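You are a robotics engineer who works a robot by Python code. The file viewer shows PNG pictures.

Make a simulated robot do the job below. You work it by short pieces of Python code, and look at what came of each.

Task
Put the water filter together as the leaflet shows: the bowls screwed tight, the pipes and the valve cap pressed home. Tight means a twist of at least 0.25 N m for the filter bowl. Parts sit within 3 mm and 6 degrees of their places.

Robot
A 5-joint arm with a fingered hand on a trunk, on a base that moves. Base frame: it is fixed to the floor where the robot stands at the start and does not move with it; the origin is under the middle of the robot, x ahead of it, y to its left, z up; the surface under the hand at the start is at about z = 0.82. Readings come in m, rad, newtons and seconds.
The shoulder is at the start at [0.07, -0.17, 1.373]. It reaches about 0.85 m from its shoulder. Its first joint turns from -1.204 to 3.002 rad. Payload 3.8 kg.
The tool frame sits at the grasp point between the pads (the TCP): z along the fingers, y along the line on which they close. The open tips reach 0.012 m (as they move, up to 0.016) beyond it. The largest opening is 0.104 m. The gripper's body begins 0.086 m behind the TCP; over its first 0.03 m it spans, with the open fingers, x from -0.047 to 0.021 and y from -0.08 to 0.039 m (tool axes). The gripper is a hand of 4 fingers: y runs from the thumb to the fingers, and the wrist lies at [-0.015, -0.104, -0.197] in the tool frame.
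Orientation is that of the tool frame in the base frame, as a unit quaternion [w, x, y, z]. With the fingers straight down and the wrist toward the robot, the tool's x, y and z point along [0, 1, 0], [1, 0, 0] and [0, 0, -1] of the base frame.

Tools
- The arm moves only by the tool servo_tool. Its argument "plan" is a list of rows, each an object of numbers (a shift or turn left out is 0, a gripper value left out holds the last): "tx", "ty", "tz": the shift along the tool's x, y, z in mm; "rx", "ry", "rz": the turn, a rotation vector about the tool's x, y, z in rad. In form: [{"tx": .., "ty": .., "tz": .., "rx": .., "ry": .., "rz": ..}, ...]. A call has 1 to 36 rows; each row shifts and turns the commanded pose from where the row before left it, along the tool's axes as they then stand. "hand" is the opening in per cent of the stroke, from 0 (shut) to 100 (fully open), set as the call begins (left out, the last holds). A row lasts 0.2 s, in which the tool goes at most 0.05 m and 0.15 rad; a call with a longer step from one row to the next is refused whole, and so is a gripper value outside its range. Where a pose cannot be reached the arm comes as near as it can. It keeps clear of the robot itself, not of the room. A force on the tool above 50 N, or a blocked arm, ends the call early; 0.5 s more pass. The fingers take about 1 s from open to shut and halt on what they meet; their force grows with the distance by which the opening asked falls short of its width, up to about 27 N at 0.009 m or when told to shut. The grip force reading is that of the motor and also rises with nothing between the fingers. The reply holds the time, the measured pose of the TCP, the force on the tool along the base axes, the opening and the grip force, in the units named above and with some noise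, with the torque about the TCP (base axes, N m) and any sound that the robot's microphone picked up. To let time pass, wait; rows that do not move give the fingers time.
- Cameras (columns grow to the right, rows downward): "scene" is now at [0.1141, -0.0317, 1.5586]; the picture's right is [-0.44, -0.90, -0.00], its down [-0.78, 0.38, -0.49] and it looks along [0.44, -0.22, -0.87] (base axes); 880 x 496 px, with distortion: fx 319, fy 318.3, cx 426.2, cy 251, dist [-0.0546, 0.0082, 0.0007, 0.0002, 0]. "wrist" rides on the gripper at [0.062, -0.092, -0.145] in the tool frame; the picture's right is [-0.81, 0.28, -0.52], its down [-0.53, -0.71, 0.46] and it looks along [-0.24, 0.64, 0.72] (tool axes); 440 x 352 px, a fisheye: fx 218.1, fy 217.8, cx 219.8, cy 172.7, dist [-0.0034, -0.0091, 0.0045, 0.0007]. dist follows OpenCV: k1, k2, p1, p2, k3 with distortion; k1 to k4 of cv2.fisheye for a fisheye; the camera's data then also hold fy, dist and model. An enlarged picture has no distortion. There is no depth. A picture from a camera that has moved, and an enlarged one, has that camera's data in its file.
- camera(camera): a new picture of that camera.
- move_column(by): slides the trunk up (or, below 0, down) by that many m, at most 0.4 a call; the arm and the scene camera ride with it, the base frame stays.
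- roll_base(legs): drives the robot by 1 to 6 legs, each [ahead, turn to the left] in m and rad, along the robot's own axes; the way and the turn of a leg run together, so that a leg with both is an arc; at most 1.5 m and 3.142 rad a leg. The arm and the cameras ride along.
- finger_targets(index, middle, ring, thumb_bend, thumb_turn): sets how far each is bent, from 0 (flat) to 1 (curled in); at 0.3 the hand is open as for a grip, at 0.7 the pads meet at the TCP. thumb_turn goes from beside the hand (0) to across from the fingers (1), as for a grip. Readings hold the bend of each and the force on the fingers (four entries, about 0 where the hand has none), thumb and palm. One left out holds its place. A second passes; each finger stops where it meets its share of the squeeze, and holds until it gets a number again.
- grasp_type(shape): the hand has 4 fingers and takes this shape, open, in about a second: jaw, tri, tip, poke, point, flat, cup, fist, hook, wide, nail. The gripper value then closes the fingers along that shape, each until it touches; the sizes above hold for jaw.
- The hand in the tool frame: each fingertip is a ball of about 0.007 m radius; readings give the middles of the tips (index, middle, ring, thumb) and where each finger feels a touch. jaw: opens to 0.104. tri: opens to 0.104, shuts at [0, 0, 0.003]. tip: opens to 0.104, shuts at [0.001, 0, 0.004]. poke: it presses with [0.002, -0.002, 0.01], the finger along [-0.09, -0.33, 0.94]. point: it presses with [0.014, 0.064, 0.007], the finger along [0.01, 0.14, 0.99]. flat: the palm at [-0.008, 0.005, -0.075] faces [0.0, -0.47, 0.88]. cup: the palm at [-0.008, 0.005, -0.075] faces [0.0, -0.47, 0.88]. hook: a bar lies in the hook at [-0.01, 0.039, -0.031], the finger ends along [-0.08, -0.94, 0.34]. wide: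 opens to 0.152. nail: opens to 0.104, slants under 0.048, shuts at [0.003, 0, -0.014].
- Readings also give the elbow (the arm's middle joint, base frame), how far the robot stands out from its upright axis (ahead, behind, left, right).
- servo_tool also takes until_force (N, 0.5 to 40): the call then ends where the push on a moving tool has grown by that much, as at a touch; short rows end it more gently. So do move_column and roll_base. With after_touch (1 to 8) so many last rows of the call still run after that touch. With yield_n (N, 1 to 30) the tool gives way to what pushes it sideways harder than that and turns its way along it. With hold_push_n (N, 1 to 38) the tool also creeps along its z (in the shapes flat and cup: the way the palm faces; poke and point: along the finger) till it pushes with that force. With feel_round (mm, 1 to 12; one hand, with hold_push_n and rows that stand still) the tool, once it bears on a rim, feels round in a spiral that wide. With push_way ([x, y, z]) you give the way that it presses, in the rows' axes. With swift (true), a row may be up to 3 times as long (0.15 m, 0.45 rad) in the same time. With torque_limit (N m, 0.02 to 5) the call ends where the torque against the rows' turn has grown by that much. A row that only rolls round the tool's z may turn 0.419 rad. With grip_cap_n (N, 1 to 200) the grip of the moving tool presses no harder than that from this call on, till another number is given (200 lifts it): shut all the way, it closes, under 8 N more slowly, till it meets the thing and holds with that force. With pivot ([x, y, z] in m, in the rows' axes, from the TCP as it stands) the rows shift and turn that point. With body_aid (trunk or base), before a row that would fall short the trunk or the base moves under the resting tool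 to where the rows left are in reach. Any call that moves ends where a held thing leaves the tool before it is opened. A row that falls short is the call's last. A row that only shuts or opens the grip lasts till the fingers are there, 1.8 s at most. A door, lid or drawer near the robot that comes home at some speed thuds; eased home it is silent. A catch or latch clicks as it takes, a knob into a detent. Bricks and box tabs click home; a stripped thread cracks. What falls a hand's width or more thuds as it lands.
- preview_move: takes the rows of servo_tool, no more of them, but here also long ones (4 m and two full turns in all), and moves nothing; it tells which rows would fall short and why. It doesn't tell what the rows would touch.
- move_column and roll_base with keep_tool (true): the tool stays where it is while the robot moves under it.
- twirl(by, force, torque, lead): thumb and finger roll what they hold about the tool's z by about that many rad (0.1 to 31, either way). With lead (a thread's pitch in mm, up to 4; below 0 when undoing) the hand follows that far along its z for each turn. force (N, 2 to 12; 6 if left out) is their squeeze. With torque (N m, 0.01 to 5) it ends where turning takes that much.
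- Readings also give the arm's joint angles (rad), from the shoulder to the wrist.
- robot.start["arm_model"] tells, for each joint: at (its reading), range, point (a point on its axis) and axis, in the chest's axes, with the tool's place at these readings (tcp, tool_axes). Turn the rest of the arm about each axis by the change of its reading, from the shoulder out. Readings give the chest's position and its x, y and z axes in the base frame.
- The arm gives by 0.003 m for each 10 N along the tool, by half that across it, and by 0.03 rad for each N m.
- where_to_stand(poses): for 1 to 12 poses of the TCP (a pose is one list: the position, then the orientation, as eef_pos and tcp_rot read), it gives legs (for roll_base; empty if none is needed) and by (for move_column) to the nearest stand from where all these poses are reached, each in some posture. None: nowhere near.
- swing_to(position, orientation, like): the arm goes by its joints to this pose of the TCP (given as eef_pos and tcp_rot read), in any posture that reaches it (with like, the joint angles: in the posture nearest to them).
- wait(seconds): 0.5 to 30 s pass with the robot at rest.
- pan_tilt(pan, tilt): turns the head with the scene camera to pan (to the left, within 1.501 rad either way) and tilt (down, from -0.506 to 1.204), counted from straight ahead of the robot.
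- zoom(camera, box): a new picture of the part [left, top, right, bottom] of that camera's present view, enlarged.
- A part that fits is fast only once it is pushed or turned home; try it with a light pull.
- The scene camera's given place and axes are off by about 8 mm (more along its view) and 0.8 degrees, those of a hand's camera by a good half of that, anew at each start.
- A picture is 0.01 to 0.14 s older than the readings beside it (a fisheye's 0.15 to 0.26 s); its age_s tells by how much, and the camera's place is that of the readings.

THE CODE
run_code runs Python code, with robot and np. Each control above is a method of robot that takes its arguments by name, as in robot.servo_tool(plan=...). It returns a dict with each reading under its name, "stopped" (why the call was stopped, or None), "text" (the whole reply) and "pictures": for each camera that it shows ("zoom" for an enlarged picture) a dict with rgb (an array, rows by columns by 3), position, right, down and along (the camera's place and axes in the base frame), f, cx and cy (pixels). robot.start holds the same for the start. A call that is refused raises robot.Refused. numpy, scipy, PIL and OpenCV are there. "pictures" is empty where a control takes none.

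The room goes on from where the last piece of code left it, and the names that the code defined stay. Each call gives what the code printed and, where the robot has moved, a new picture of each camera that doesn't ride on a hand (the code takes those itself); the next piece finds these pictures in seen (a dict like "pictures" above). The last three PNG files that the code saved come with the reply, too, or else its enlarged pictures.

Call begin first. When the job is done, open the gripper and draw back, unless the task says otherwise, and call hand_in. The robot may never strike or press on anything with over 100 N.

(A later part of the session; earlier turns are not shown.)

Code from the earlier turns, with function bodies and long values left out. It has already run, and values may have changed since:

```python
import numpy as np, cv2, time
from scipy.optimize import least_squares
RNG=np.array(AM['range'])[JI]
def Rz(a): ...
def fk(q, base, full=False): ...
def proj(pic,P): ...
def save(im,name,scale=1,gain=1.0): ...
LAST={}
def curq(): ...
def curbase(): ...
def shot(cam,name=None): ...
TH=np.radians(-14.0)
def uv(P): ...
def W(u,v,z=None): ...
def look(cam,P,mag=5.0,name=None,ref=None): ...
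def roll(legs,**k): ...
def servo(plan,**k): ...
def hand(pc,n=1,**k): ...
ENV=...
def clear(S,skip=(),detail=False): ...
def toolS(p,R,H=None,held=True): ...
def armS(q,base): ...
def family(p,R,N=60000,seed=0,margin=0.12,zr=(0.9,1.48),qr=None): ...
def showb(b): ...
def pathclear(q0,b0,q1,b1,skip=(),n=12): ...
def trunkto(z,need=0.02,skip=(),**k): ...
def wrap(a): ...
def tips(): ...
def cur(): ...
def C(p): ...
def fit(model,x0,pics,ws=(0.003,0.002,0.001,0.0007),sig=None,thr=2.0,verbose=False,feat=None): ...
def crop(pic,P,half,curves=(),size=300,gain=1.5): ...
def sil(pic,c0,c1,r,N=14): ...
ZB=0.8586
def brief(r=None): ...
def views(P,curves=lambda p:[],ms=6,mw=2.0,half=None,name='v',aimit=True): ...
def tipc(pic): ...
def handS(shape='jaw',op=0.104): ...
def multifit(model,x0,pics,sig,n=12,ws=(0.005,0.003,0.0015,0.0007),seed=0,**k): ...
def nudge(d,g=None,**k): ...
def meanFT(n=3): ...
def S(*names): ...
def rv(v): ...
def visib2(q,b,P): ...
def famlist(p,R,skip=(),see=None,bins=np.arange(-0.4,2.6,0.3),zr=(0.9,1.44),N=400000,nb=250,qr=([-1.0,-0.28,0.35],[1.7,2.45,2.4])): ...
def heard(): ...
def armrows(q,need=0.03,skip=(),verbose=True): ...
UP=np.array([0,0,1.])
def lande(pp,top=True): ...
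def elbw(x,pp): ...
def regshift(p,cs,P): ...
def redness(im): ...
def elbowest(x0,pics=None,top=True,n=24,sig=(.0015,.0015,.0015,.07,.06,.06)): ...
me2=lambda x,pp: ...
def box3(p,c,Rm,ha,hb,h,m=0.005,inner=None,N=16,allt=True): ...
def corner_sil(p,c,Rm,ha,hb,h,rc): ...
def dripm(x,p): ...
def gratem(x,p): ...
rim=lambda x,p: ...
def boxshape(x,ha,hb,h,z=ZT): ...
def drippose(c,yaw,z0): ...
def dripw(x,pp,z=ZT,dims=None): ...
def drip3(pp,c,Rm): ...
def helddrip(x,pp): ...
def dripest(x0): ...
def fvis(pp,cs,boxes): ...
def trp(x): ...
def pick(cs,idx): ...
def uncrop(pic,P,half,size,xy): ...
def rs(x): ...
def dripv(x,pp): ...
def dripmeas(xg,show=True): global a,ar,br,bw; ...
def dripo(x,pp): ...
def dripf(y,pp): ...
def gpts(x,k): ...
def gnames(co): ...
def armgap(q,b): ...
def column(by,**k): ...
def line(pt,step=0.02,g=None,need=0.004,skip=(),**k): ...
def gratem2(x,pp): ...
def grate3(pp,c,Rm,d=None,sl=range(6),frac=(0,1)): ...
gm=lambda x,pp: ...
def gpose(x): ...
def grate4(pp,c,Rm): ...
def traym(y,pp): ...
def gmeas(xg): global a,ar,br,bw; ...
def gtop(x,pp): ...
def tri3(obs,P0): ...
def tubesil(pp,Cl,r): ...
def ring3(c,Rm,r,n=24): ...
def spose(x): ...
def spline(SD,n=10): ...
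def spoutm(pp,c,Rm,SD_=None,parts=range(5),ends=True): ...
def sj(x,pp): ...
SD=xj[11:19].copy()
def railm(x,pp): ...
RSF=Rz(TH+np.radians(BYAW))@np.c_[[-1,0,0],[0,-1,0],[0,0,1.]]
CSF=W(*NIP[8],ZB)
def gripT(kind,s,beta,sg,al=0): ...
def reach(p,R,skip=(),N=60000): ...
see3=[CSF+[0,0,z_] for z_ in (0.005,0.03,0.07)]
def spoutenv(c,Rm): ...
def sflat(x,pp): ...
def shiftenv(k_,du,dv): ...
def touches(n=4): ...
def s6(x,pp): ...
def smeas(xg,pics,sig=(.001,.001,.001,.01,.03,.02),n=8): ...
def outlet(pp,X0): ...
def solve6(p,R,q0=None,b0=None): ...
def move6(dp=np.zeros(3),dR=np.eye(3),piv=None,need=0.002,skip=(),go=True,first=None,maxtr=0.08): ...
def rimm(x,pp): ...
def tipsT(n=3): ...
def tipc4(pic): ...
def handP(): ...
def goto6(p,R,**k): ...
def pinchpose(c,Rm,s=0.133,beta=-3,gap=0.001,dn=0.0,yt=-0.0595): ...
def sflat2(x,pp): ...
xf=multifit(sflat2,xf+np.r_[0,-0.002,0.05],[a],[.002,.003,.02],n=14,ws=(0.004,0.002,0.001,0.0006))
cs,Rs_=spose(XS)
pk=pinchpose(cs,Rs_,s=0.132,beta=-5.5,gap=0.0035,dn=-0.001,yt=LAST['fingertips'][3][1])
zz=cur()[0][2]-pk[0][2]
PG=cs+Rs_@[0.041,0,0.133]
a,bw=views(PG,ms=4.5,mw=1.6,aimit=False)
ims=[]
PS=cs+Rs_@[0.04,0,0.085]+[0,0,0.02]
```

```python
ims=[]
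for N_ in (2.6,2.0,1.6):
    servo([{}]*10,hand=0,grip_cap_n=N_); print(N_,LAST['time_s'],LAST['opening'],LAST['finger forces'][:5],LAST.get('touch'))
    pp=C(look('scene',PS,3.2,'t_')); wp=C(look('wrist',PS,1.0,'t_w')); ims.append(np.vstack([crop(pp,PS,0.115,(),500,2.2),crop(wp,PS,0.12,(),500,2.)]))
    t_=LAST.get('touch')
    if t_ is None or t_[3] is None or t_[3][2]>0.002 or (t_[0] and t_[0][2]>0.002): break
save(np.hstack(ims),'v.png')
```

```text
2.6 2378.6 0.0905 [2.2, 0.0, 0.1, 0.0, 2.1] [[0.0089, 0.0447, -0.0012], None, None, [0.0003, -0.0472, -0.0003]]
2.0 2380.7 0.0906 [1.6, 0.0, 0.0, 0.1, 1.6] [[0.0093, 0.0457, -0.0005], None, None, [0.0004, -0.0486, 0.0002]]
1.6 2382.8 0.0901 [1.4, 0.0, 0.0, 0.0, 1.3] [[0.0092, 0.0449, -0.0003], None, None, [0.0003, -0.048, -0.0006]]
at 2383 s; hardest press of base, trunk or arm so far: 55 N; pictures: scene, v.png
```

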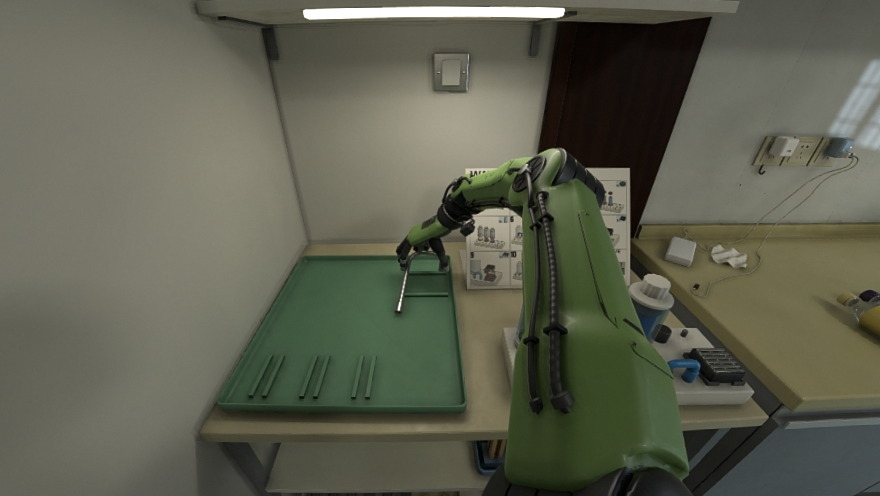

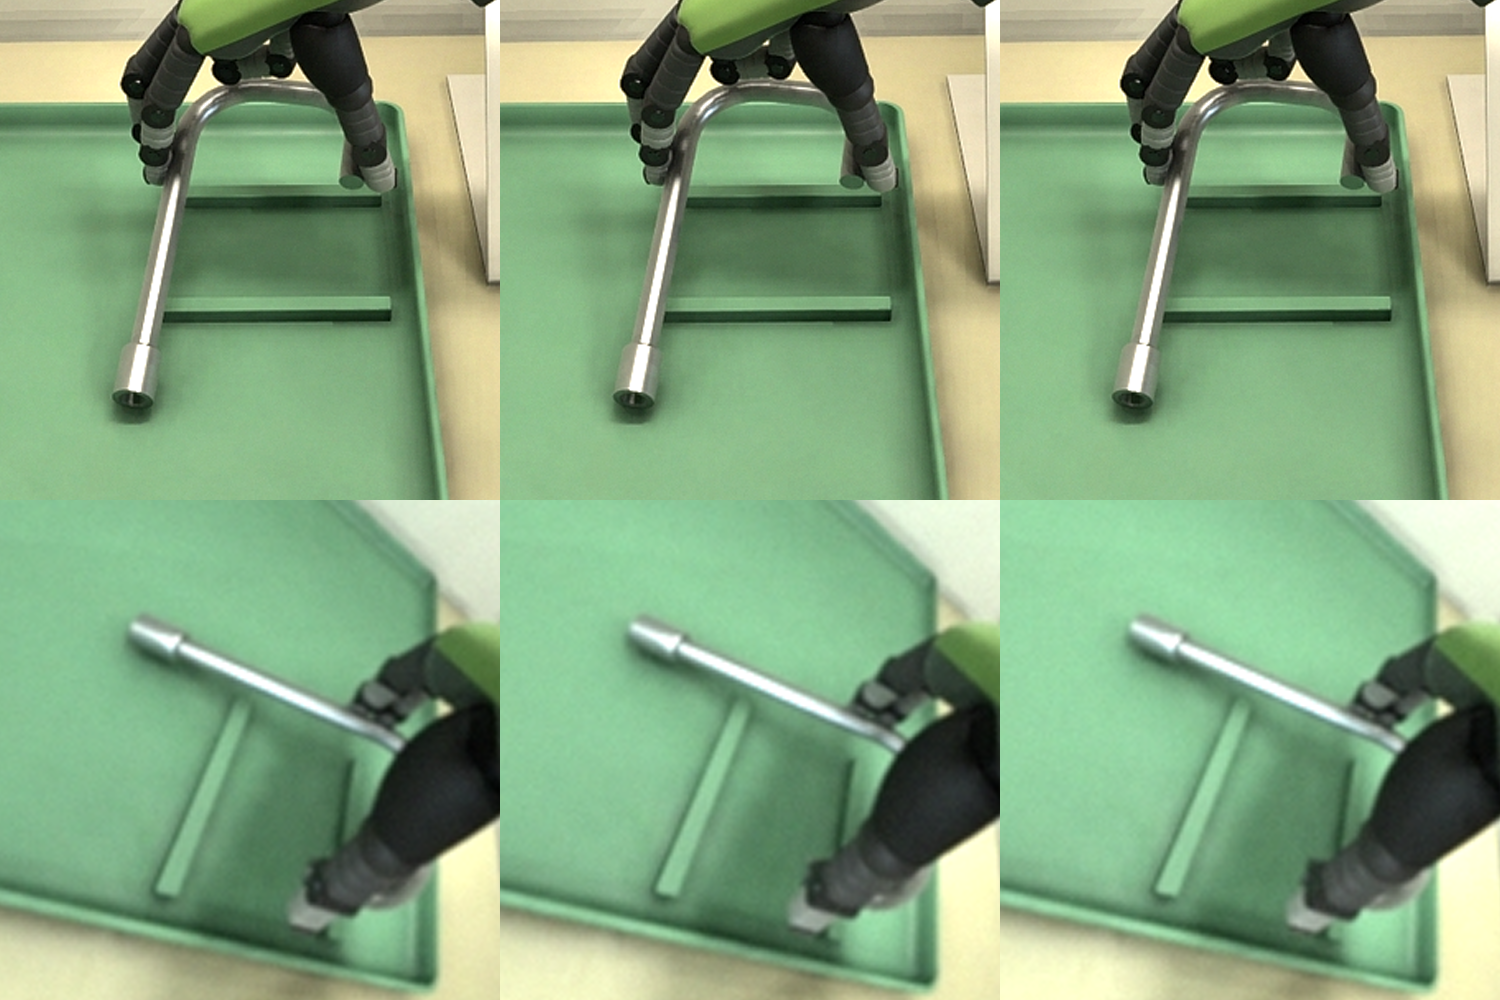

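```python
servo([{}]*3,hand=0,grip_cap_n=2.2); print(LAST['opening'],LAST['finger forces'][:5],LAST.get('touch'))
ims=[]
for i in range(3):
    r=column(0.02,until_force=5); F,T=meanFT(1); print(LAST['time_s'],uv(cur()[0]).round(4),F.round(2),LAST['opening'],LAST['finger forces'][:5],LAST.get('touch'))
    PS=cur()[0]+W(-0.04,0,-0.03)
    pp=C(look('scene',PS,3.0,'t_')); wp=C(look('wrist',PS,1.0,'t_w')); ims.append(np.vstack([crop(pp,PS,0.115,(),500,2.2),crop(wp,PS,0.12,(),500,2.)]))
    t_=LAST.get('touch')
    if t_ is None or t_[3] is None or t_[3][2]>0.003 or (t_[0] and t_[0][2]>0.003): break
save(np.hstack(ims),'v.png')
```

```text
0.0903 [2.2, 0.1, 0.0, 0.0, 2.1] [[0.0093, 0.0455, -0.0013], None, None, [-0.0011, -0.0469, 0.0003]]
2385.9 [0.7193 0.0306 0.8944] [ 0.1  0.  -0.6] 0.0906 [2.1, 0.0, 0.0, 0.0, 2.0] [[0.0086, 0.0446, -0.0008], None, None, [-0.0013, -0.0475, -0.0001]]
2388.5 [0.7185 0.0307 0.9147] [ 0.3   0.41 -0.61] 0.0904 [1.9, 0.1, 0.0, 0.0, 1.9] [[0.0086, 0.0449, -0.0004], None, None, [-0.0006, -0.0457, -0.0005]]
2390.7 [0.7188 0.0301 0.9342] [ 0.43 -0.18 -0.6 ] 0.0903 [2.0, 0.0, 0.0, 0.0, 1.8] [[0.0099, 0.0451, -0.0009], None, None, [-0.0009, -0.0473, 0.0]]
at 2391 s; hardest press of base, trunk or arm so far: 55 N; pictures: scene, v.png
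```

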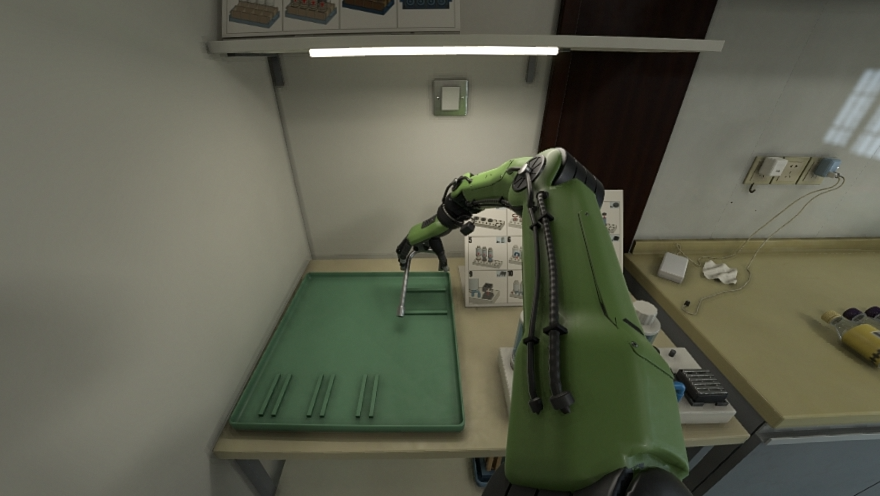

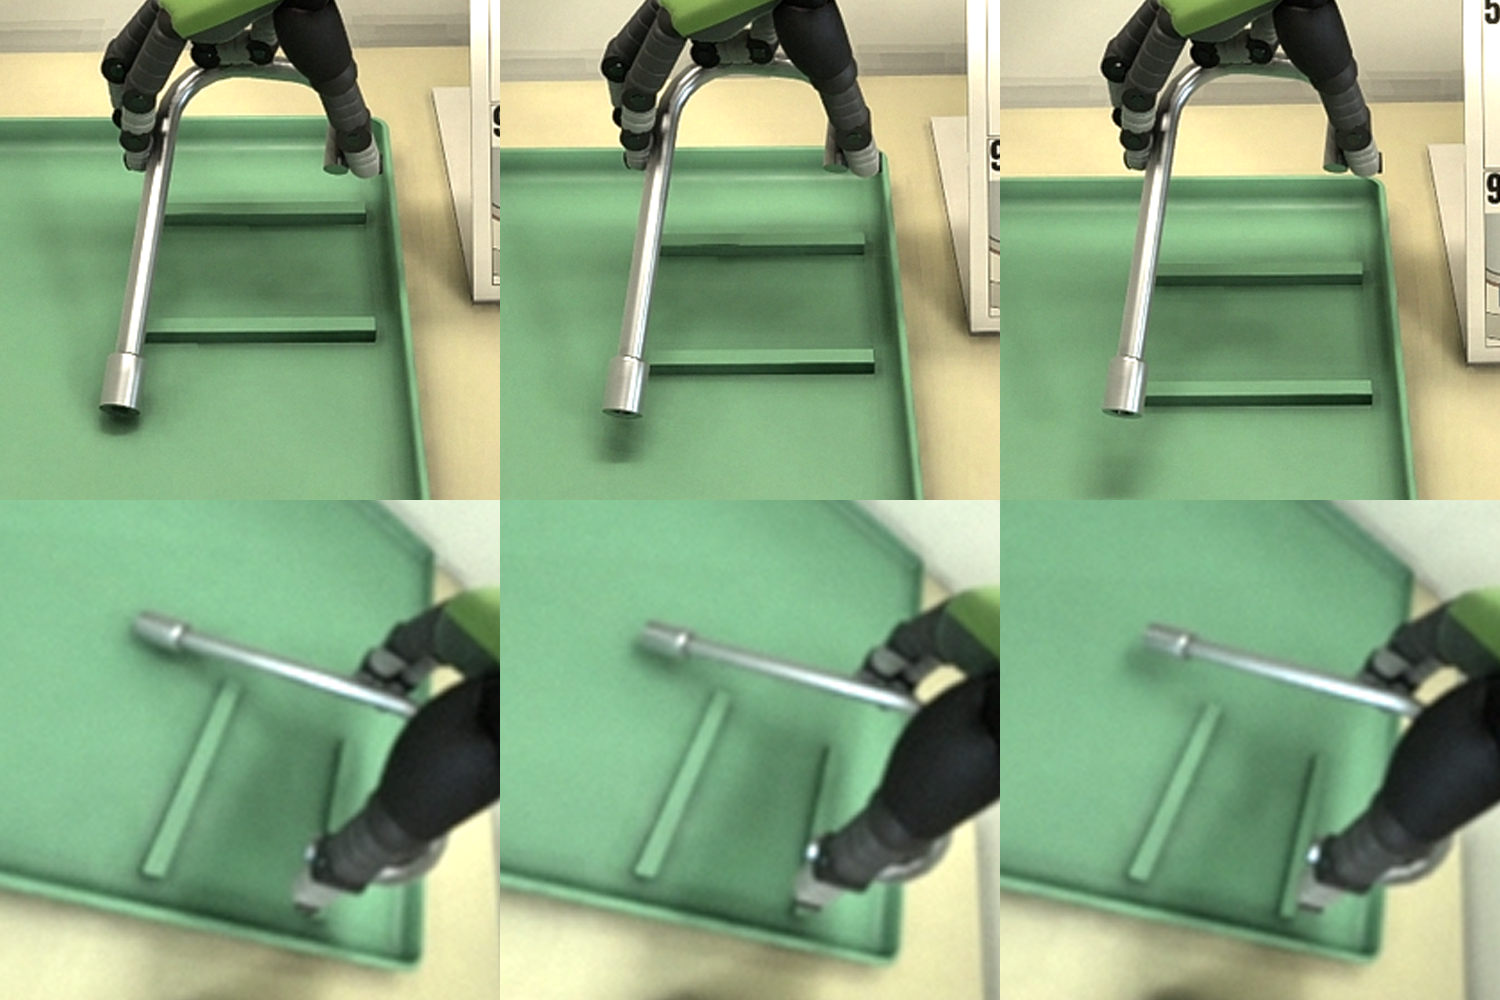

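```python
def inhand0(beta,s_i=0.124):
    """spout pose in the tool frame from a lean angle: (origin, axes)"""
    b_=np.radians(beta); e3=np.array([-np.cos(b_),0,-np.sin(b_)]); e1=np.array([0,-1.,0]); Rt=np.c_[e1,np.cross(e3,e1),e3]
    return np.array([0.009,0.0395,-0.001])-s_i*e3,Rt
def sworld(x,T0,pose):
    """x: shift of the grip point and turn, both in the tool frame"""
    p,R=pose; o,Rt=T0; g=o+Rt@[0.041,0,0.13]; Rn=rv(x[3:6])@Rt; return p+R@(g+x[:3]-Rn@[0.041,0,0.13]),R@Rn
def spoutv(pp,c,Rm):
    o=[]; Ls=spline(SD); m_=Ls[0][:23]
    o+=tubesil(pp,c+m_@Rm.T,SD[0])+sil(pp,c+Rm[:,2]*0.002,c+Rm[:,2]*(SD[2]-0.002),SD[1],12)
    d=Rm.T@(pp['position']-c); a0=np.arctan2(d[1],d[0]); t=a0+np.linspace(-1.2,1.2,14)
    if d[2]>0: o.append(c+SD[1]*(np.cos(t)[:,None]*Rm[:,0]+np.sin(t)[:,None]*Rm[:,1]))
    else: o.append(ring3(c,Rm,SD[1]))
    return o
def spoutall(pp,c,Rm):
    o=spoutv(pp,c,Rm); Ls=spline(SD)
    if pp['cam']=='scene': o+=tubesil(pp,c+Ls[1]@Rm.T,SD[0])+tubesil(pp,c+Ls[4]@Rm.T,SD[0])+[ring3(c+Rm@[SD[4],0,SD[6]],Rm,SD[0],16)]
    return o
a,bw=pp,wp; pose=cur(); best_=None
for beta in (18,22,26,30):
    T0=inhand0(beta)
    x=multifit(lambda x,q_:spoutall(q_,*sworld(x,T0,pose)),np.zeros(6),[a,bw],[.001,.001,.001,.02,.03,.02],n=6,ws=(0.005,0.003,0.0015,0.0007)); sc=float(fit.info.split()[1])
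    c_,R_=sworld(x,T0,pose); e3=pose[1].T@R_[:,2]; print(beta,fit.info,'beta %.1f'%np.degrees(np.arctan2(-e3[2],-e3[0])),(x[:3]*1e3).round(1),np.degrees(x[3:]).round(1))
    if best_ is None or sc>best_[0]: best_=(sc,c_,R_)
_,c_,R_=best_; TS=(pose[1].T@(c_-pose[0]),pose[1].T@R_); print(TS)
save(np.hstack([crop(a,PS,0.1,spoutm(a,c_,R_),750,2.2),crop(bw,PS,0.11,spoutm(bw,c_,R_),750,2.)]),'v.png')
```

```text
18 inl 0.29 med 0.41mm beta 18.1 [2.3 0.4 0.2] [-0.  -0.1 -1. ]
22 inl 0.40 med 0.29mm beta 26.2 [-4.1  1.2  3.7] [-5.6 -4.2 -1.9]
26 inl 0.35 med 0.38mm beta 31.1 [ 1.2  0.6 -0.7] [-4.7 -5.2 -1.3]
30 inl 0.38 med 0.32mm beta 31.6 [-4.2  1.3  4.9] [-1.5 -1.6  1.2]
(array([0.1174, 0.0417, 0.0539]), array([[-0.0372, -0.4403, -0.8971],
       [-0.9947,  0.1026, -0.0091],
       [ 0.0961,  0.892 , -0.4417]]))
at 2391 s; hardest press of base, trunk or arm so far: 55 N; pictures: v.png
```

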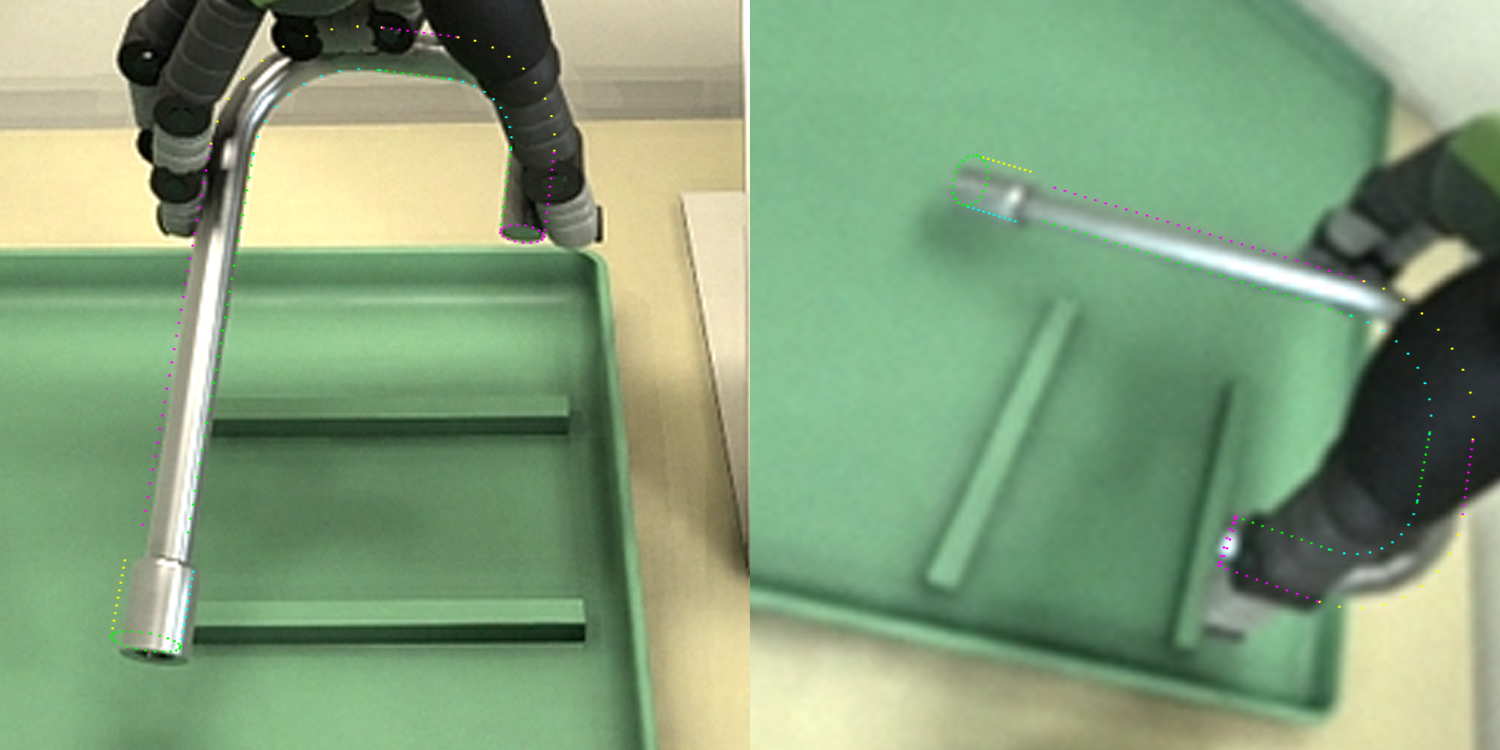

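```python
def ptsfit(obs,T0,pose,x0=np.zeros(6),verbose=True):
    """obs: (picture, kind, spout point(s), pixel); kind 'p' a point, 'l' a point on the line between two spout points"""
    def f(x):
        c,Rm=sworld(x,T0,pose); r=[]
        for pic,kind,Q,xy in obs:
            X=c+np.atleast_2d(Q)@Rm.T; U=proj(pic,X); sc=1e3*np.linalg.norm(X.mean(0)-pic['position'])/pic['f']*(1 if pic['cam']=='scene' else 0.4)
            if kind=='p': r+=list((U[0]-xy)*sc)
            else:
                d=(U[1]-U[0])/np.linalg.norm(U[1]-U[0]); r.append(((xy-U[0])@[-d[1],d[0]])*sc)
        return np.r_[r,x[:3]*1e3*0.3]
    s=least_squares(f,x0); c,Rm=sworld(s.x,T0,pose); e3=pose[1].T@Rm[:,2]
    if verbose: print('beta %.1f'%np.degrees(np.arctan2(-e3[2],-e3[0])),(s.x[:3]*1e3).round(1),np.degrees(s.x[3:]).round(1),s.fun.round(1))
    return c,Rm
ua=lambda xy:uncrop(a,PS,0.1,750,xy); ub=lambda xy:uncrop(bw,PS,0.11,750,xy)
ML=[[0,0,0.0],[0,0,0.13]]
obs=[(a,'p',[0,0,0],ua((154,654))),(a,'p',[SD[4],0,SD[6]],ua((522,233))),(a,'l',ML,ua((216,270))),(a,'l',ML,ua((170,540))),
     (bw,'p',[0,0,0],ub((968-750,187))),(bw,'l',ML,ub((1330-750,288))),(bw,'p',[0,0,0.022],ub((1022-750,204)))]
c_,R_=ptsfit(obs,inhand0(26),pose); TS=(pose[1].T@(c_-pose[0]),pose[1].T@R_); print(TS)
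save(np.hstack([crop(a,PS,0.1,spoutm(a,c_,R_),750,2.2),crop(bw,PS,0.11,spoutm(bw,c_,R_),750,2.)]),'v.png')
def toolfor(c,Rm,T=None):
    o,Rt=TS if T is None else T; R=Rm@Rt.T; return c-R@o,R
def heldS(T=None):
    o,Rt=TS if T is None else T; Ls=np.vstack(spline(SD,5)+[[[0,0,0.008],[0,0,0.018]]]); return np.c_[o+Ls@Rt.T,np.full(len(Ls),0.009)]
HS=handS('tri',0.094); HELD=heldS(); ENV['spout']=[('box',2,2.1,2,2.1,0,0.1)]
pl=toolfor(CSF,RSF); print(uv(pl[0]),uv(pl[1].T).round(2),clear(toolS(*pl,HS,False),(),3))
FL4=famlist(*pl,skip=(),see=see3,bins=np.array([-0.3,0,0.3,0.5,0.7,0.9,1.2,1.6,2.4]),zr=(0.9,1.40))
```

```text
beta 28.8 [-0.9  0.1  1.6] [-3.5 -2.8 -1.5] [-0.4  0.   0.7 -0.2  0.7 -0.1 -0.5  0.3  0.1 -0.   0.1 -0.3  0.   0.5]
(array([0.1178, 0.0401, 0.0581]), array([[-0.0279, -0.4806, -0.8765],
       [-0.9978,  0.0657, -0.0043],
       [ 0.0596,  0.8745, -0.4813]]))
[ 0.4506 -0.4818  0.99  ] [[ 0.05  0.48 -0.88]
 [ 0.99 -0.1  -0.  ]
 [-0.09 -0.87 -0.48]] [('bowl2', 0.0131), ('cap1', 0.0432), ('blue', 0.0491)]
0 sc 1.52 [ 0.57  0.9   2.09 -1.87 -0.46] u -0.027 v 0.035 hd 0.4 z 1.058 ('bowl2', 0.0706) vis -0.008
1 sc 1.98 [-0.49  1.12  1.64 -1.63  0.85] u -0.178 v -0.179 hd 47.1 z 1.380 ('bowl2', 0.0714) vis -0.019
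2 sc 1.94 [-0.7   1.33  1.94 -1.6   0.95] u -0.066 v -0.051 hd 27.6 z 1.342 ('bowl2', 0.0714) vis -0.022
3 sc 1.75 [ 0.46  1.81  0.49 -1.84 -0.02] u -0.291 v -0.706 hd 111.8 z 0.911 ('bowl2', 0.0714) vis -0.011
at 2391 s; hardest press of base, trunk or arm so far: 55 N; pictures: v.png
```

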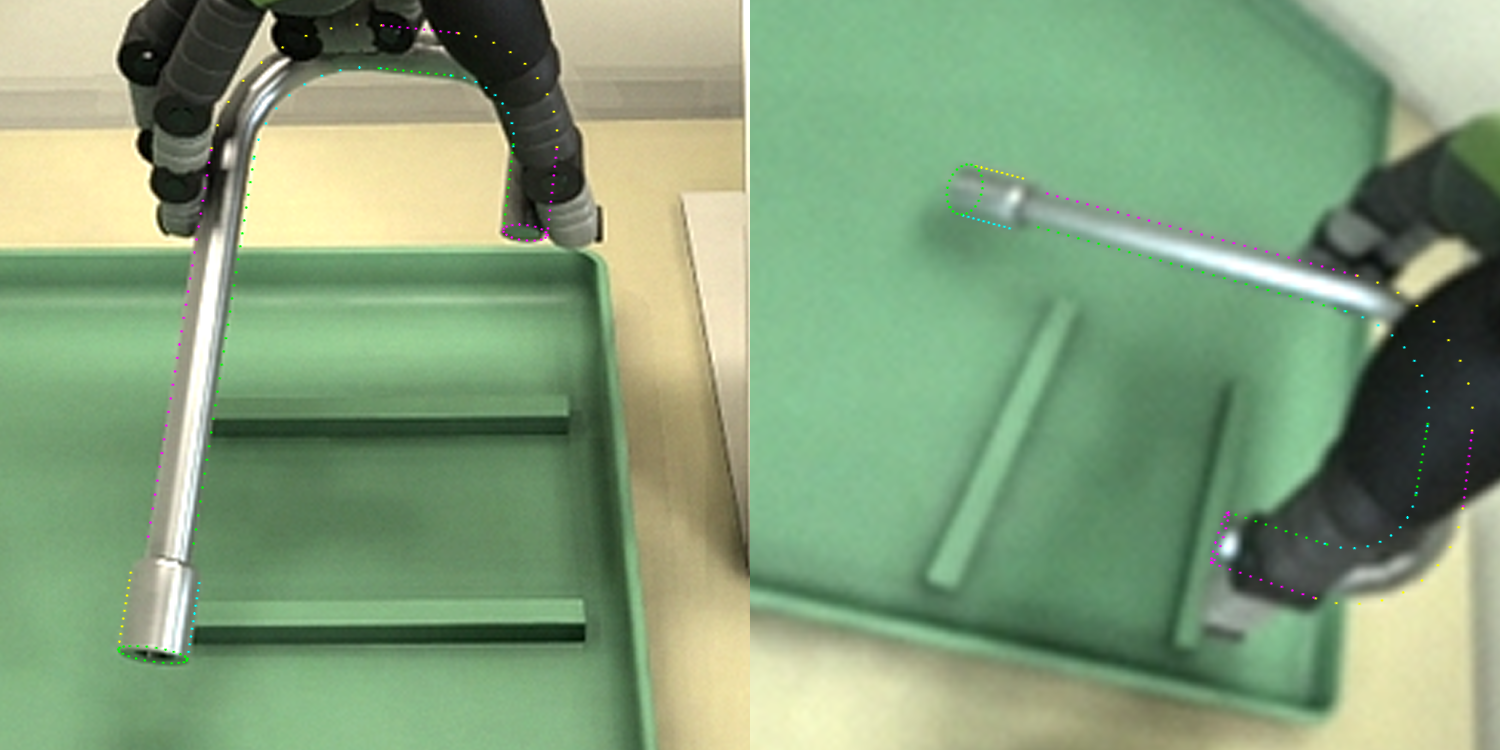

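```python
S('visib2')
def vis3(q,b,pts):
    A,p,R=armS(q,b); Sx=np.vstack([A,toolS(p,R,HS,False)]); cam=np.array([b[0],b[1],b[3]])+Rz(b[2])@HEADOFF; m=(9,None)
    for P_ in pts:
        d=cam-P_; L=np.linalg.norm(d); d/=L; t=np.clip((Sx[:,:3]-P_)@d,0,L); D=np.linalg.norm(Sx[:,:3]-P_-t[:,None]*d,axis=1)-Sx[:,3]; i=D.argmin()
        if D[i]<m[0]: m=(round(float(D[i]),3),'arm%d'%i if i<len(A) else 'hand%s'%(HS[i-len(A),:3].round(2),))
    return m
bb=curbase(); HEADOFF=Rz(-bb[2])@(a['position']-np.array([bb[0],bb[1],bb[3]])); print(HEADOFF)
for beta in (29,40,55):
    o,Rt=TS; g=o+Rt@[0.041,0,0.128]; dR=rv(Rt[:,0]*np.radians(beta-29)); 
    for s_ in (1,-1):
        Rn=rv(s_*Rt[:,0]*np.radians(beta-29))@Rt
        if abs(np.degrees(np.arctan2(-Rn[2,2],-Rn[0,2]))-beta)<1.5: break
    T_=(g-Rn@[0.041,0,0.128],Rn); pl=toolfor(CSF,RSF,T_)
    F_=family(*pl,zr=(0.85,1.42),N=300000,qr=([-1.05,-0.28,0.35],[2.4,2.45,2.4])); L_=[]
    for x in F_[:500]:
        q,b=x[:5],x[5:]; v_=vis3(q,b,[CSF+[0,0,0.003],CSF+[0,0,0.035]]); jm=min((q-RNG[:,0]).min(),(RNG[:,1]-q).min(),q[2]-0.25); ac=armgap(q,b)
        L_.append((min(v_[0],0.02)*40+min(jm,0.35)*3+min(ac[1],0.05)*20,q,b,v_,ac))
    L_.sort(key=lambda t_:-t_[0]); print('beta',beta,len(F_))
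    for l_ in L_[:40:8]: print('  %.2f'%l_[0],l_[1].round(2),showb(l_[2]),l_[3],l_[4])
```

```text
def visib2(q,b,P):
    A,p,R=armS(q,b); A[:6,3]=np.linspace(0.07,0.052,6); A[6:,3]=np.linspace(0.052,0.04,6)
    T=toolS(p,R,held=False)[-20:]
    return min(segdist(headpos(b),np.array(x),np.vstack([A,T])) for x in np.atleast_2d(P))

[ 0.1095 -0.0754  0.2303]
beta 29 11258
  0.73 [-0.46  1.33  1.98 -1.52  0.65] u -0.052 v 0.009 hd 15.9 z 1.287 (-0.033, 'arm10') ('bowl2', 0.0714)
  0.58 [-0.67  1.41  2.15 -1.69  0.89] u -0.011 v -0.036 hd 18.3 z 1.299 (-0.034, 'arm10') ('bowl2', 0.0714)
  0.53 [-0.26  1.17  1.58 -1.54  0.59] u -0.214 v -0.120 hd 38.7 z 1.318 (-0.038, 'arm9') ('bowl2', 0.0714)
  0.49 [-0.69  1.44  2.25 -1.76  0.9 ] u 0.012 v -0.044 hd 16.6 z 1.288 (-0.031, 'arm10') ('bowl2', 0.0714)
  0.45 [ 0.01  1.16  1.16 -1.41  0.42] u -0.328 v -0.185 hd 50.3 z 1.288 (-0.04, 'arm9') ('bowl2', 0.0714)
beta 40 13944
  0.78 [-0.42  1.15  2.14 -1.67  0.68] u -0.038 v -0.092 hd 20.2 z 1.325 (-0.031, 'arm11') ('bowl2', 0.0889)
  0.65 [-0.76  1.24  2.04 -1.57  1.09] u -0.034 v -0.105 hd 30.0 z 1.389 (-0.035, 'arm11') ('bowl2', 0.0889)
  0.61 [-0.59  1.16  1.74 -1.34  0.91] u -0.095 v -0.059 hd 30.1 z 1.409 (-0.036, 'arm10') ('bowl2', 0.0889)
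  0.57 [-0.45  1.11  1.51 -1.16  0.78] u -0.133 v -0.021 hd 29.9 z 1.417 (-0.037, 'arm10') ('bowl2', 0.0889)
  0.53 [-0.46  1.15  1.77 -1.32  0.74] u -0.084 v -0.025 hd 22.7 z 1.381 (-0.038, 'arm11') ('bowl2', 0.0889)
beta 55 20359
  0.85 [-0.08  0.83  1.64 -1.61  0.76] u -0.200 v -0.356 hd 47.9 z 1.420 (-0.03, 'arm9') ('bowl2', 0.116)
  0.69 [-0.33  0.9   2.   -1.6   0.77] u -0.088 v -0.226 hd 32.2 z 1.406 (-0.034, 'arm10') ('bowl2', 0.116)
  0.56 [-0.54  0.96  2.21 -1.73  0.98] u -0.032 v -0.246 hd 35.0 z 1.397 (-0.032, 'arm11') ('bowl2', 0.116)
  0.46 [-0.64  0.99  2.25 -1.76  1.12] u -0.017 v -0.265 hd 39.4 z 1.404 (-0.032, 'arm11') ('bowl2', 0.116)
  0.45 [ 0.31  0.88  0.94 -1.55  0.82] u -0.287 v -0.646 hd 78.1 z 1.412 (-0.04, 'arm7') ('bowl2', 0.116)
at 2391 s; hardest press of base, trunk or arm so far: 55 N; pictures: none, as the robot has not moved
```

```python
bk=np.r_[W(-0.315,-0.266,0)[:2],TH+np.radians(-3.7),1.150]
print(vis3(np.array([0.87,0.01,1.24,-1.48,0.01]),bk,[W(0.376,-0.514,ZB)]), visib2(np.array([0.87,0.01,1.24,-1.48,0.01]),bk,[W(0.376,-0.514,ZB)]))
pl=toolfor(CSF,RSF)
F_=family(*pl,zr=(0.75,1.46),N=500000,margin=0.08,qr=([-1.08,-0.32,0.25],[2.9,2.48,2.43])); L_=[]
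for x in F_[:2500]:
    q,b=x[:5],x[5:]; v_=visib2(q,b,[CSF+[0,0,0.003],CSF+[0,0,0.03]]); jm=min((q-RNG[:,0]).min(),(RNG[:,1]-q).min(),q[2]-0.15)
    L_.append((v_,jm,q,b))
L_.sort(key=lambda t_:-t_[0]); n_=0; shown=[]
for v_,jm,q,b in L_:
    if any(np.abs(q-s_).max()<0.35 for s_ in shown): continue
    ac=armgap(q,b)
    if ac[1]<0.025: continue
    shown.append(q); print('%.3f jm %.2f'%(v_,jm),q.round(2),showb(b),ac)
    if len(shown)>11: break
```

```text
(-0.046, 'arm9') -0.010313826474820889
-0.004 jm 0.49 [-0.08  1.17  1.53 -1.52  0.4 ] u -0.239 v -0.100 hd 35.8 z 1.271 ('bowl2', 0.0714)
-0.005 jm 0.10 [-0.26  1.01  1.54 -1.9   0.8 ] u -0.213 v -0.396 hd 65.7 z 1.374 ('bowl2', 0.0714)
-0.005 jm 0.09 [-1.06  0.46  0.3  -0.35  1.65] u -0.117 v 0.019 hd 95.7 z 1.443 ('bowl2', 0.0714)
-0.008 jm 0.08 [-0.5   1.1   1.91 -1.93  0.88] u -0.132 v -0.250 hd 49.6 z 1.356 ('bowl2', 0.0714)
-0.008 jm 0.13 [-0.18  1.17  1.9  -1.88  0.5 ] u -0.173 v -0.187 hd 37.6 z 1.259 ('bowl2', 0.0714)
-0.010 jm 0.30 [-0.18  0.92  1.1  -1.71  0.87] u -0.239 v -0.482 hd 79.7 z 1.441 ('bowl2', 0.0714)
-0.010 jm 0.84 [-0.32  1.16  1.17 -1.15  0.65] u -0.245 v -0.036 hd 41.8 z 1.368 ('bowl2', 0.0714)
-0.011 jm 0.47 [-0.54  1.09  1.51 -1.53  0.92] u -0.186 v -0.175 hd 51.1 z 1.413 ('bowl2', 0.0714)
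-0.012 jm 0.20 [ 0.17  1.2   1.17 -1.81  0.39] u -0.341 v -0.449 hd 70.1 z 1.220 ('bowl2', 0.0714)
-0.014 jm 0.46 [-0.7   1.25  1.39 -1.16  0.98] u -0.145 v 0.024 hd 36.1 z 1.396 ('bowl2', 0.0714)
-0.015 jm 0.66 [-0.32  1.14  0.81 -0.84  0.68] u -0.252 v 0.034 hd 44.6 z 1.387 ('bowl2', 0.0714)
-0.017 jm 0.49 [-0.66  1.08  0.83 -0.8   1.03] u -0.202 v 0.038 hd 51.5 z 1.438 ('bowl2', 0.0714)
at 2391 s; hardest press of base, trunk or arm so far: 55 N; pictures: none, as the robot has not moved
```

```python
qN,bN=L_[0][2].copy(),L_[0][3].copy(); print(qN,bN)
servo([{}]*6,hand=0,grip_cap_n=4); touches(2)
q0=curq(); b0=curbase()
for t in np.linspace(0,1,9):
    q=q0+(qN-q0)*t; p,R=fk(q,b0); print(round(t,2),q.round(2),uv(p).round(3),'up',(R.T@UP).round(2),'mouth',uv(p+R@TS[0]).round(3))
a,bw=views(PS,ms=3,mw=1.0,aimit=False); c_,R_=cur()[0]+cur()[1]@TS[0],cur()[1]@TS[1]
save(np.hstack([crop(a,PS,0.1,spoutm(a,c_,R_),750,2.2),crop(bw,PS,0.11,spoutm(bw,c_,R_),750,2.)]),'v.png')
```

```text
[-0.0839  1.1732  1.5319 -1.5175  0.4007] [-0.2559 -0.0397  0.3811  1.2712]
touch [[8.8, 44.4, 0.2], [nan, nan, nan], [nan, nan, nan], [-0.2, -46.4, 0.7]] ff [3.2 0.  0.  0.  3.1] op 0.0884
tips [[8.8, 50.2, 4.4], [-8.9, 48.1, 4.6], [-24.7, -4.4, -61.5], [-0.3, -53.9, 3.1]]
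0.0 [-0.84  2.05  0.95  0.87  1.61] [0.719 0.032 0.937] up [-0.09 -0.   -1.  ] mouth [0.615 0.089 0.868]
0.12 [-0.74  1.94  1.02  0.57  1.46] [0.769 0.009 0.937] up [-0.32  0.11 -0.94] mouth [0.692 0.081 0.848]
0.25 [-0.65  1.83  1.09  0.27  1.31] [ 0.808 -0.022  0.939] up [-0.51  0.2  -0.84] mouth [0.764 0.06  0.838]
0.38 [-0.56  1.72  1.17 -0.03  1.16] [ 0.833 -0.059  0.94 ] up [-0.64  0.25 -0.72] mouth [0.822 0.025 0.832]
0.5 [-0.46  1.61  1.24 -0.33  1.01] [ 0.841 -0.099  0.936] up [-0.73  0.28 -0.62] mouth [ 0.86  -0.02   0.825]
0.62 [-0.37  1.5   1.31 -0.62  0.86] [ 0.831 -0.135  0.925] up [-0.79  0.27 -0.55] mouth [ 0.872 -0.07   0.811]
0.75 [-0.27  1.39  1.39 -0.92  0.7 ] [ 0.805 -0.162  0.909] up [-0.83  0.23 -0.51] mouth [ 0.857 -0.115  0.791]
0.88 [-0.18  1.28  1.46 -1.22  0.55] [ 0.765 -0.176  0.89 ] up [-0.86  0.13 -0.49] mouth [ 0.815 -0.148  0.765]
1.0 [-0.08  1.17  1.53 -1.52  0.4 ] [ 0.712 -0.176  0.872] up [-0.88 -0.   -0.48] mouth [ 0.75  -0.163  0.74 ]
at 2393 s; hardest press of base, trunk or arm so far: 55 N; pictures: scene, v.png
```

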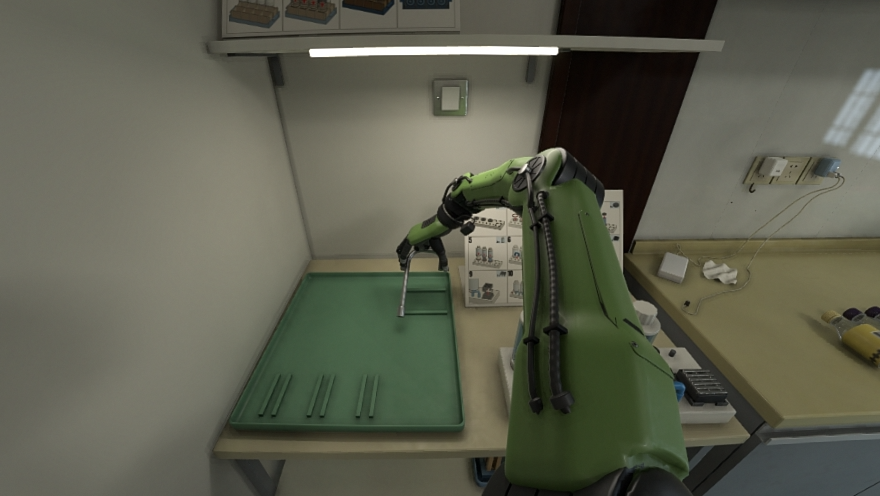

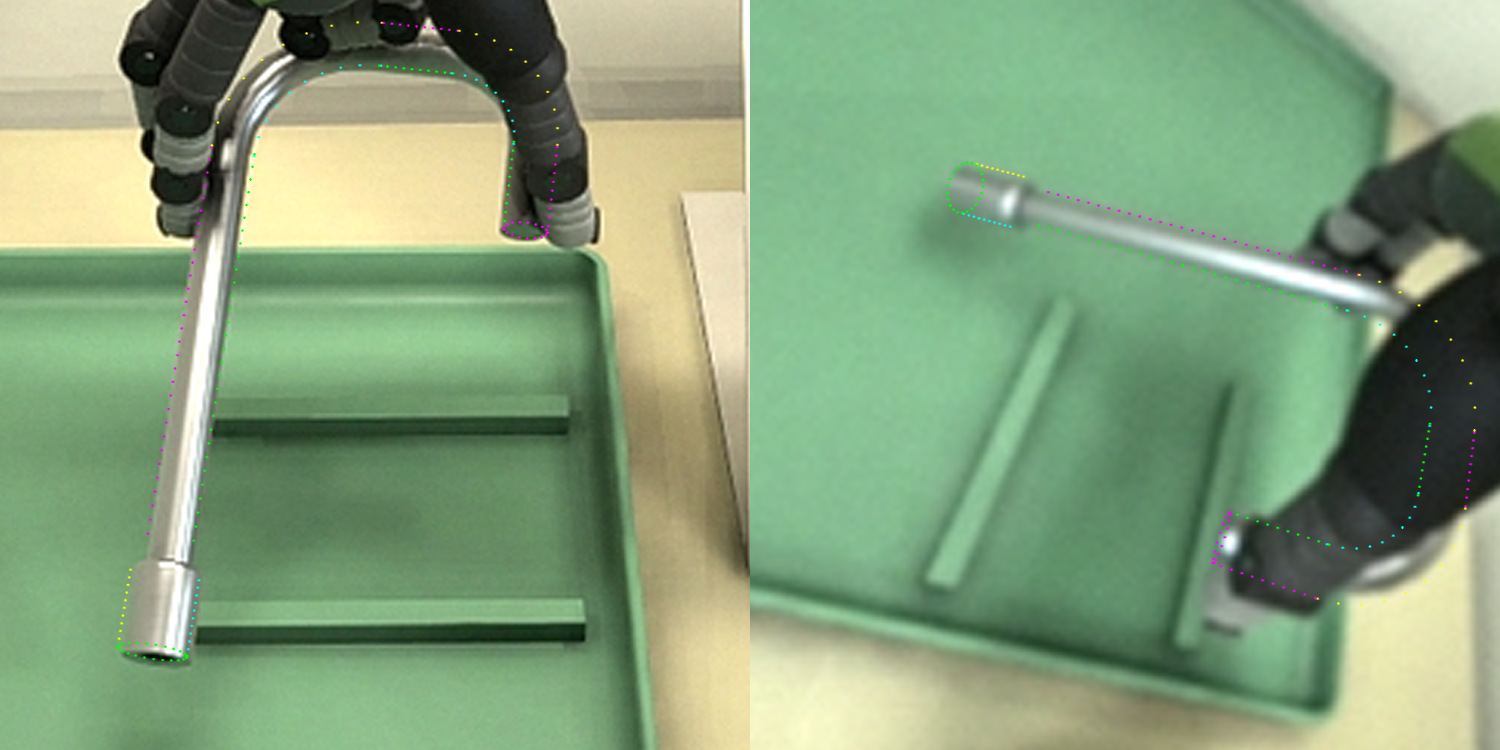

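```python
HELD=heldS(); res_=[]
for d in (0.10,0.14,0.18,0.22):
    for h in (60,65,70,75,80):
        b1=b0.copy(); b1[:2]-=d*np.array([np.cos(b0[2]),np.sin(b0[2])]); b1[2]=TH+np.radians(h); b1[3]=1.29
        m=pathclear(q0,b1,qN,b1,()); 
        bz=b0.copy(); bz[3]=1.29; bm=b1.copy(); bm[2]=b0[2]
        m2=min(pathclear(q0,bz,q0,bm,()),pathclear(q0,bm,q0,b1,()),key=lambda t_:t_[0])
        res_.append((min(m[0],m2[0]),d,h,m,m2,uv(fk(qN,b1)[0]).round(2)))
res_.sort(key=lambda t_:-t_[0])
for r_ in res_[:8]: print(r_)
print(pathclear(q0,b0,q0,bz,()))
```

```text
(0.0425, 0.1, 70, (0.051, ('hand', 'srails', 1.0)), (0.0425, ('arm', 'shelf', 0.0)), array([ 0.67, -0.02,  1.01]))
(0.0425, 0.1, 75, (0.0467, ('hand', 'srails', 1.0)), (0.0425, ('arm', 'shelf', 0.0)), array([0.66, 0.04, 1.01]))
(0.0425, 0.14, 75, (0.0444, ('hand', 'srails', 1.0)), (0.0425, ('arm', 'shelf', 0.0)), array([0.63, 0.01, 1.01]))
(0.0425, 0.14, 80, (0.0532, ('hand', 'srails', 1.0)), (0.0425, ('arm', 'shelf', 0.0)), array([0.62, 0.08, 1.01]))
(0.0425, 0.18, 75, (0.0496, ('hand', 'srails', 1.0)), (0.0425, ('arm', 'shelf', 0.0)), array([ 0.61, -0.02,  1.01]))
(0.0425, 0.18, 80, (0.0574, ('hand', 'table', 1.0)), (0.0425, ('arm', 'shelf', 0.0)), array([0.59, 0.05, 1.01]))
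(0.0425, 0.22, 80, (0.0574, ('hand', 'table', 1.0)), (0.0425, ('arm', 'shelf', 0.0)), array([0.57, 0.02, 1.01]))
(0.0421, 0.22, 75, (0.0421, ('hand', 'trayrim', 1.0)), (0.0425, ('arm', 'shelf', 0.0)), array([ 0.58, -0.05,  1.01]))
(0.0425, ('arm', 'shelf', 1.0))
at 2393 s; hardest press of base, trunk or arm so far: 55 N; pictures: none, as the robot has not moved
```

```python
def gripok():
    t_=LAST.get('touch'); print(LAST['time_s'],uv(cur()[0]).round(3),LAST['opening'],LAST['finger forces'][:5],t_)
    if not t_ or t_[3] is None or t_[0] is None or t_[3][2]>0.005 or t_[0][2]>0.005: raise RuntimeError('grip changed')
trunkto(1.285,need=0.02); gripok()
roll([[-0.18,0]]); gripok()
roll([[0,wrap(TH+np.radians(78)-curbase()[2])]]); gripok(); brief()
q0=curq(); print(pathclear(q0,curbase(),qN,curbase(),()))
for t in (0.25,0.5,0.75,1.0):
    armrows(q0+(qN-q0)*t,need=0.025,verbose=False); gripok()
brief()
c_,R_=cur()[0]+cur()[1]@TS[0],cur()[1]@TS[1]; PS=c_+R_@[0.03,0,0.085]
a,bw=views(PS,ms=3,mw=1.0,aimit=True)
save(np.hstack([crop(a,PS,0.12,spoutm(a,c_,R_),750,2.2),crop(bw,PS,0.13,spoutm(bw,c_,R_),750,2.)]),'v.png')
```

```text
2395.2 [0.72  0.03  1.066] 0.0883 [3.2, 0.0, 0.0, 0.0, 3.1] [[0.0085, 0.045, 0.0005], None, None, [0.0001, -0.0474, 0.0008]]
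2397.1 [ 0.612 -0.112  1.066] 0.0883 [3.2, 0.0, 0.0, 0.0, 3.2] [[0.0089, 0.0447, 0.0001], None, None, [-0.0004, -0.0472, 0.0005]]
2399.0 [0.525 0.209 1.067] 0.0883 [3.2, 0.0, 0.1, 0.0, 3.1] [[0.0087, 0.0449, -0.0004], None, None, [-0.0006, -0.047, 0.0011]]
stop: None | uvz [0.5253 0.2088 1.0666] zT [ 0.09   0.026 -0.996] yaw 105.3 F [-0.7, -0.8, -1.0] T [0.01, 0.0, -0.02] op 0.0883 g 4.4 ff [3.2, 0.0, 0.1, 0.0, 3.1] q [-0.84  2.04  0.96  0.86  1.61] u -0.165 v -0.156 hd 77.7 z 1.288
    touch [[0.0087, 0.0449, -0.0004], None, None, [-0.0006, -0.047, 0.0011]]
(0.0511, ('hand', 'srails', 1.0))
2402.0 [0.626 0.197 1.069] 0.0883 [3.2, 0.0, 0.1, 0.1, 3.1] [[0.0088, 0.0451, -0.0001], None, None, [-0.0002, -0.0463, 0.0011]]
2404.9 [0.687 0.142 1.066] 0.0883 [3.0, 0.1, 0.1, 0.1, 3.1] [[0.0101, 0.0453, -0.0002], None, None, [0.0, -0.0478, 0.0015]]
2408.1 [0.683 0.068 1.04 ] 0.0883 [3.0, 0.0, 0.1, 0.0, 3.0] [[0.0106, 0.0443, -0.0001], None, None, [0.0002, -0.0469, 0.0009]]
2411.4 [0.602 0.019 1.002] 0.0883 [2.9, 0.0, 0.1, 0.0, 3.0] [[0.0096, 0.045, -0.0002], None, None, [0.0, -0.0466, 0.0009]]
stop: None | uvz [0.6018 0.019  1.0025] zT [ 0.512 -0.71  -0.483] yaw 35.9 F [0.9, -0.1, -0.4] T [-0.01, 0.02, -0.02] op 0.0883 g 3.6 ff [2.9, 0.0, 0.1, 0.0, 3.0] q [-0.09  1.17  1.53 -1.52  0.4 ] u -0.166 v -0.156 hd 77.7 z 1.287
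    touch [[0.0096, 0.045, -0.0002], None, None, [0.0, -0.0466, 0.0009]]
at 2413 s; hardest press of base, trunk or arm so far: 55 N; pictures: scene, v.png
```

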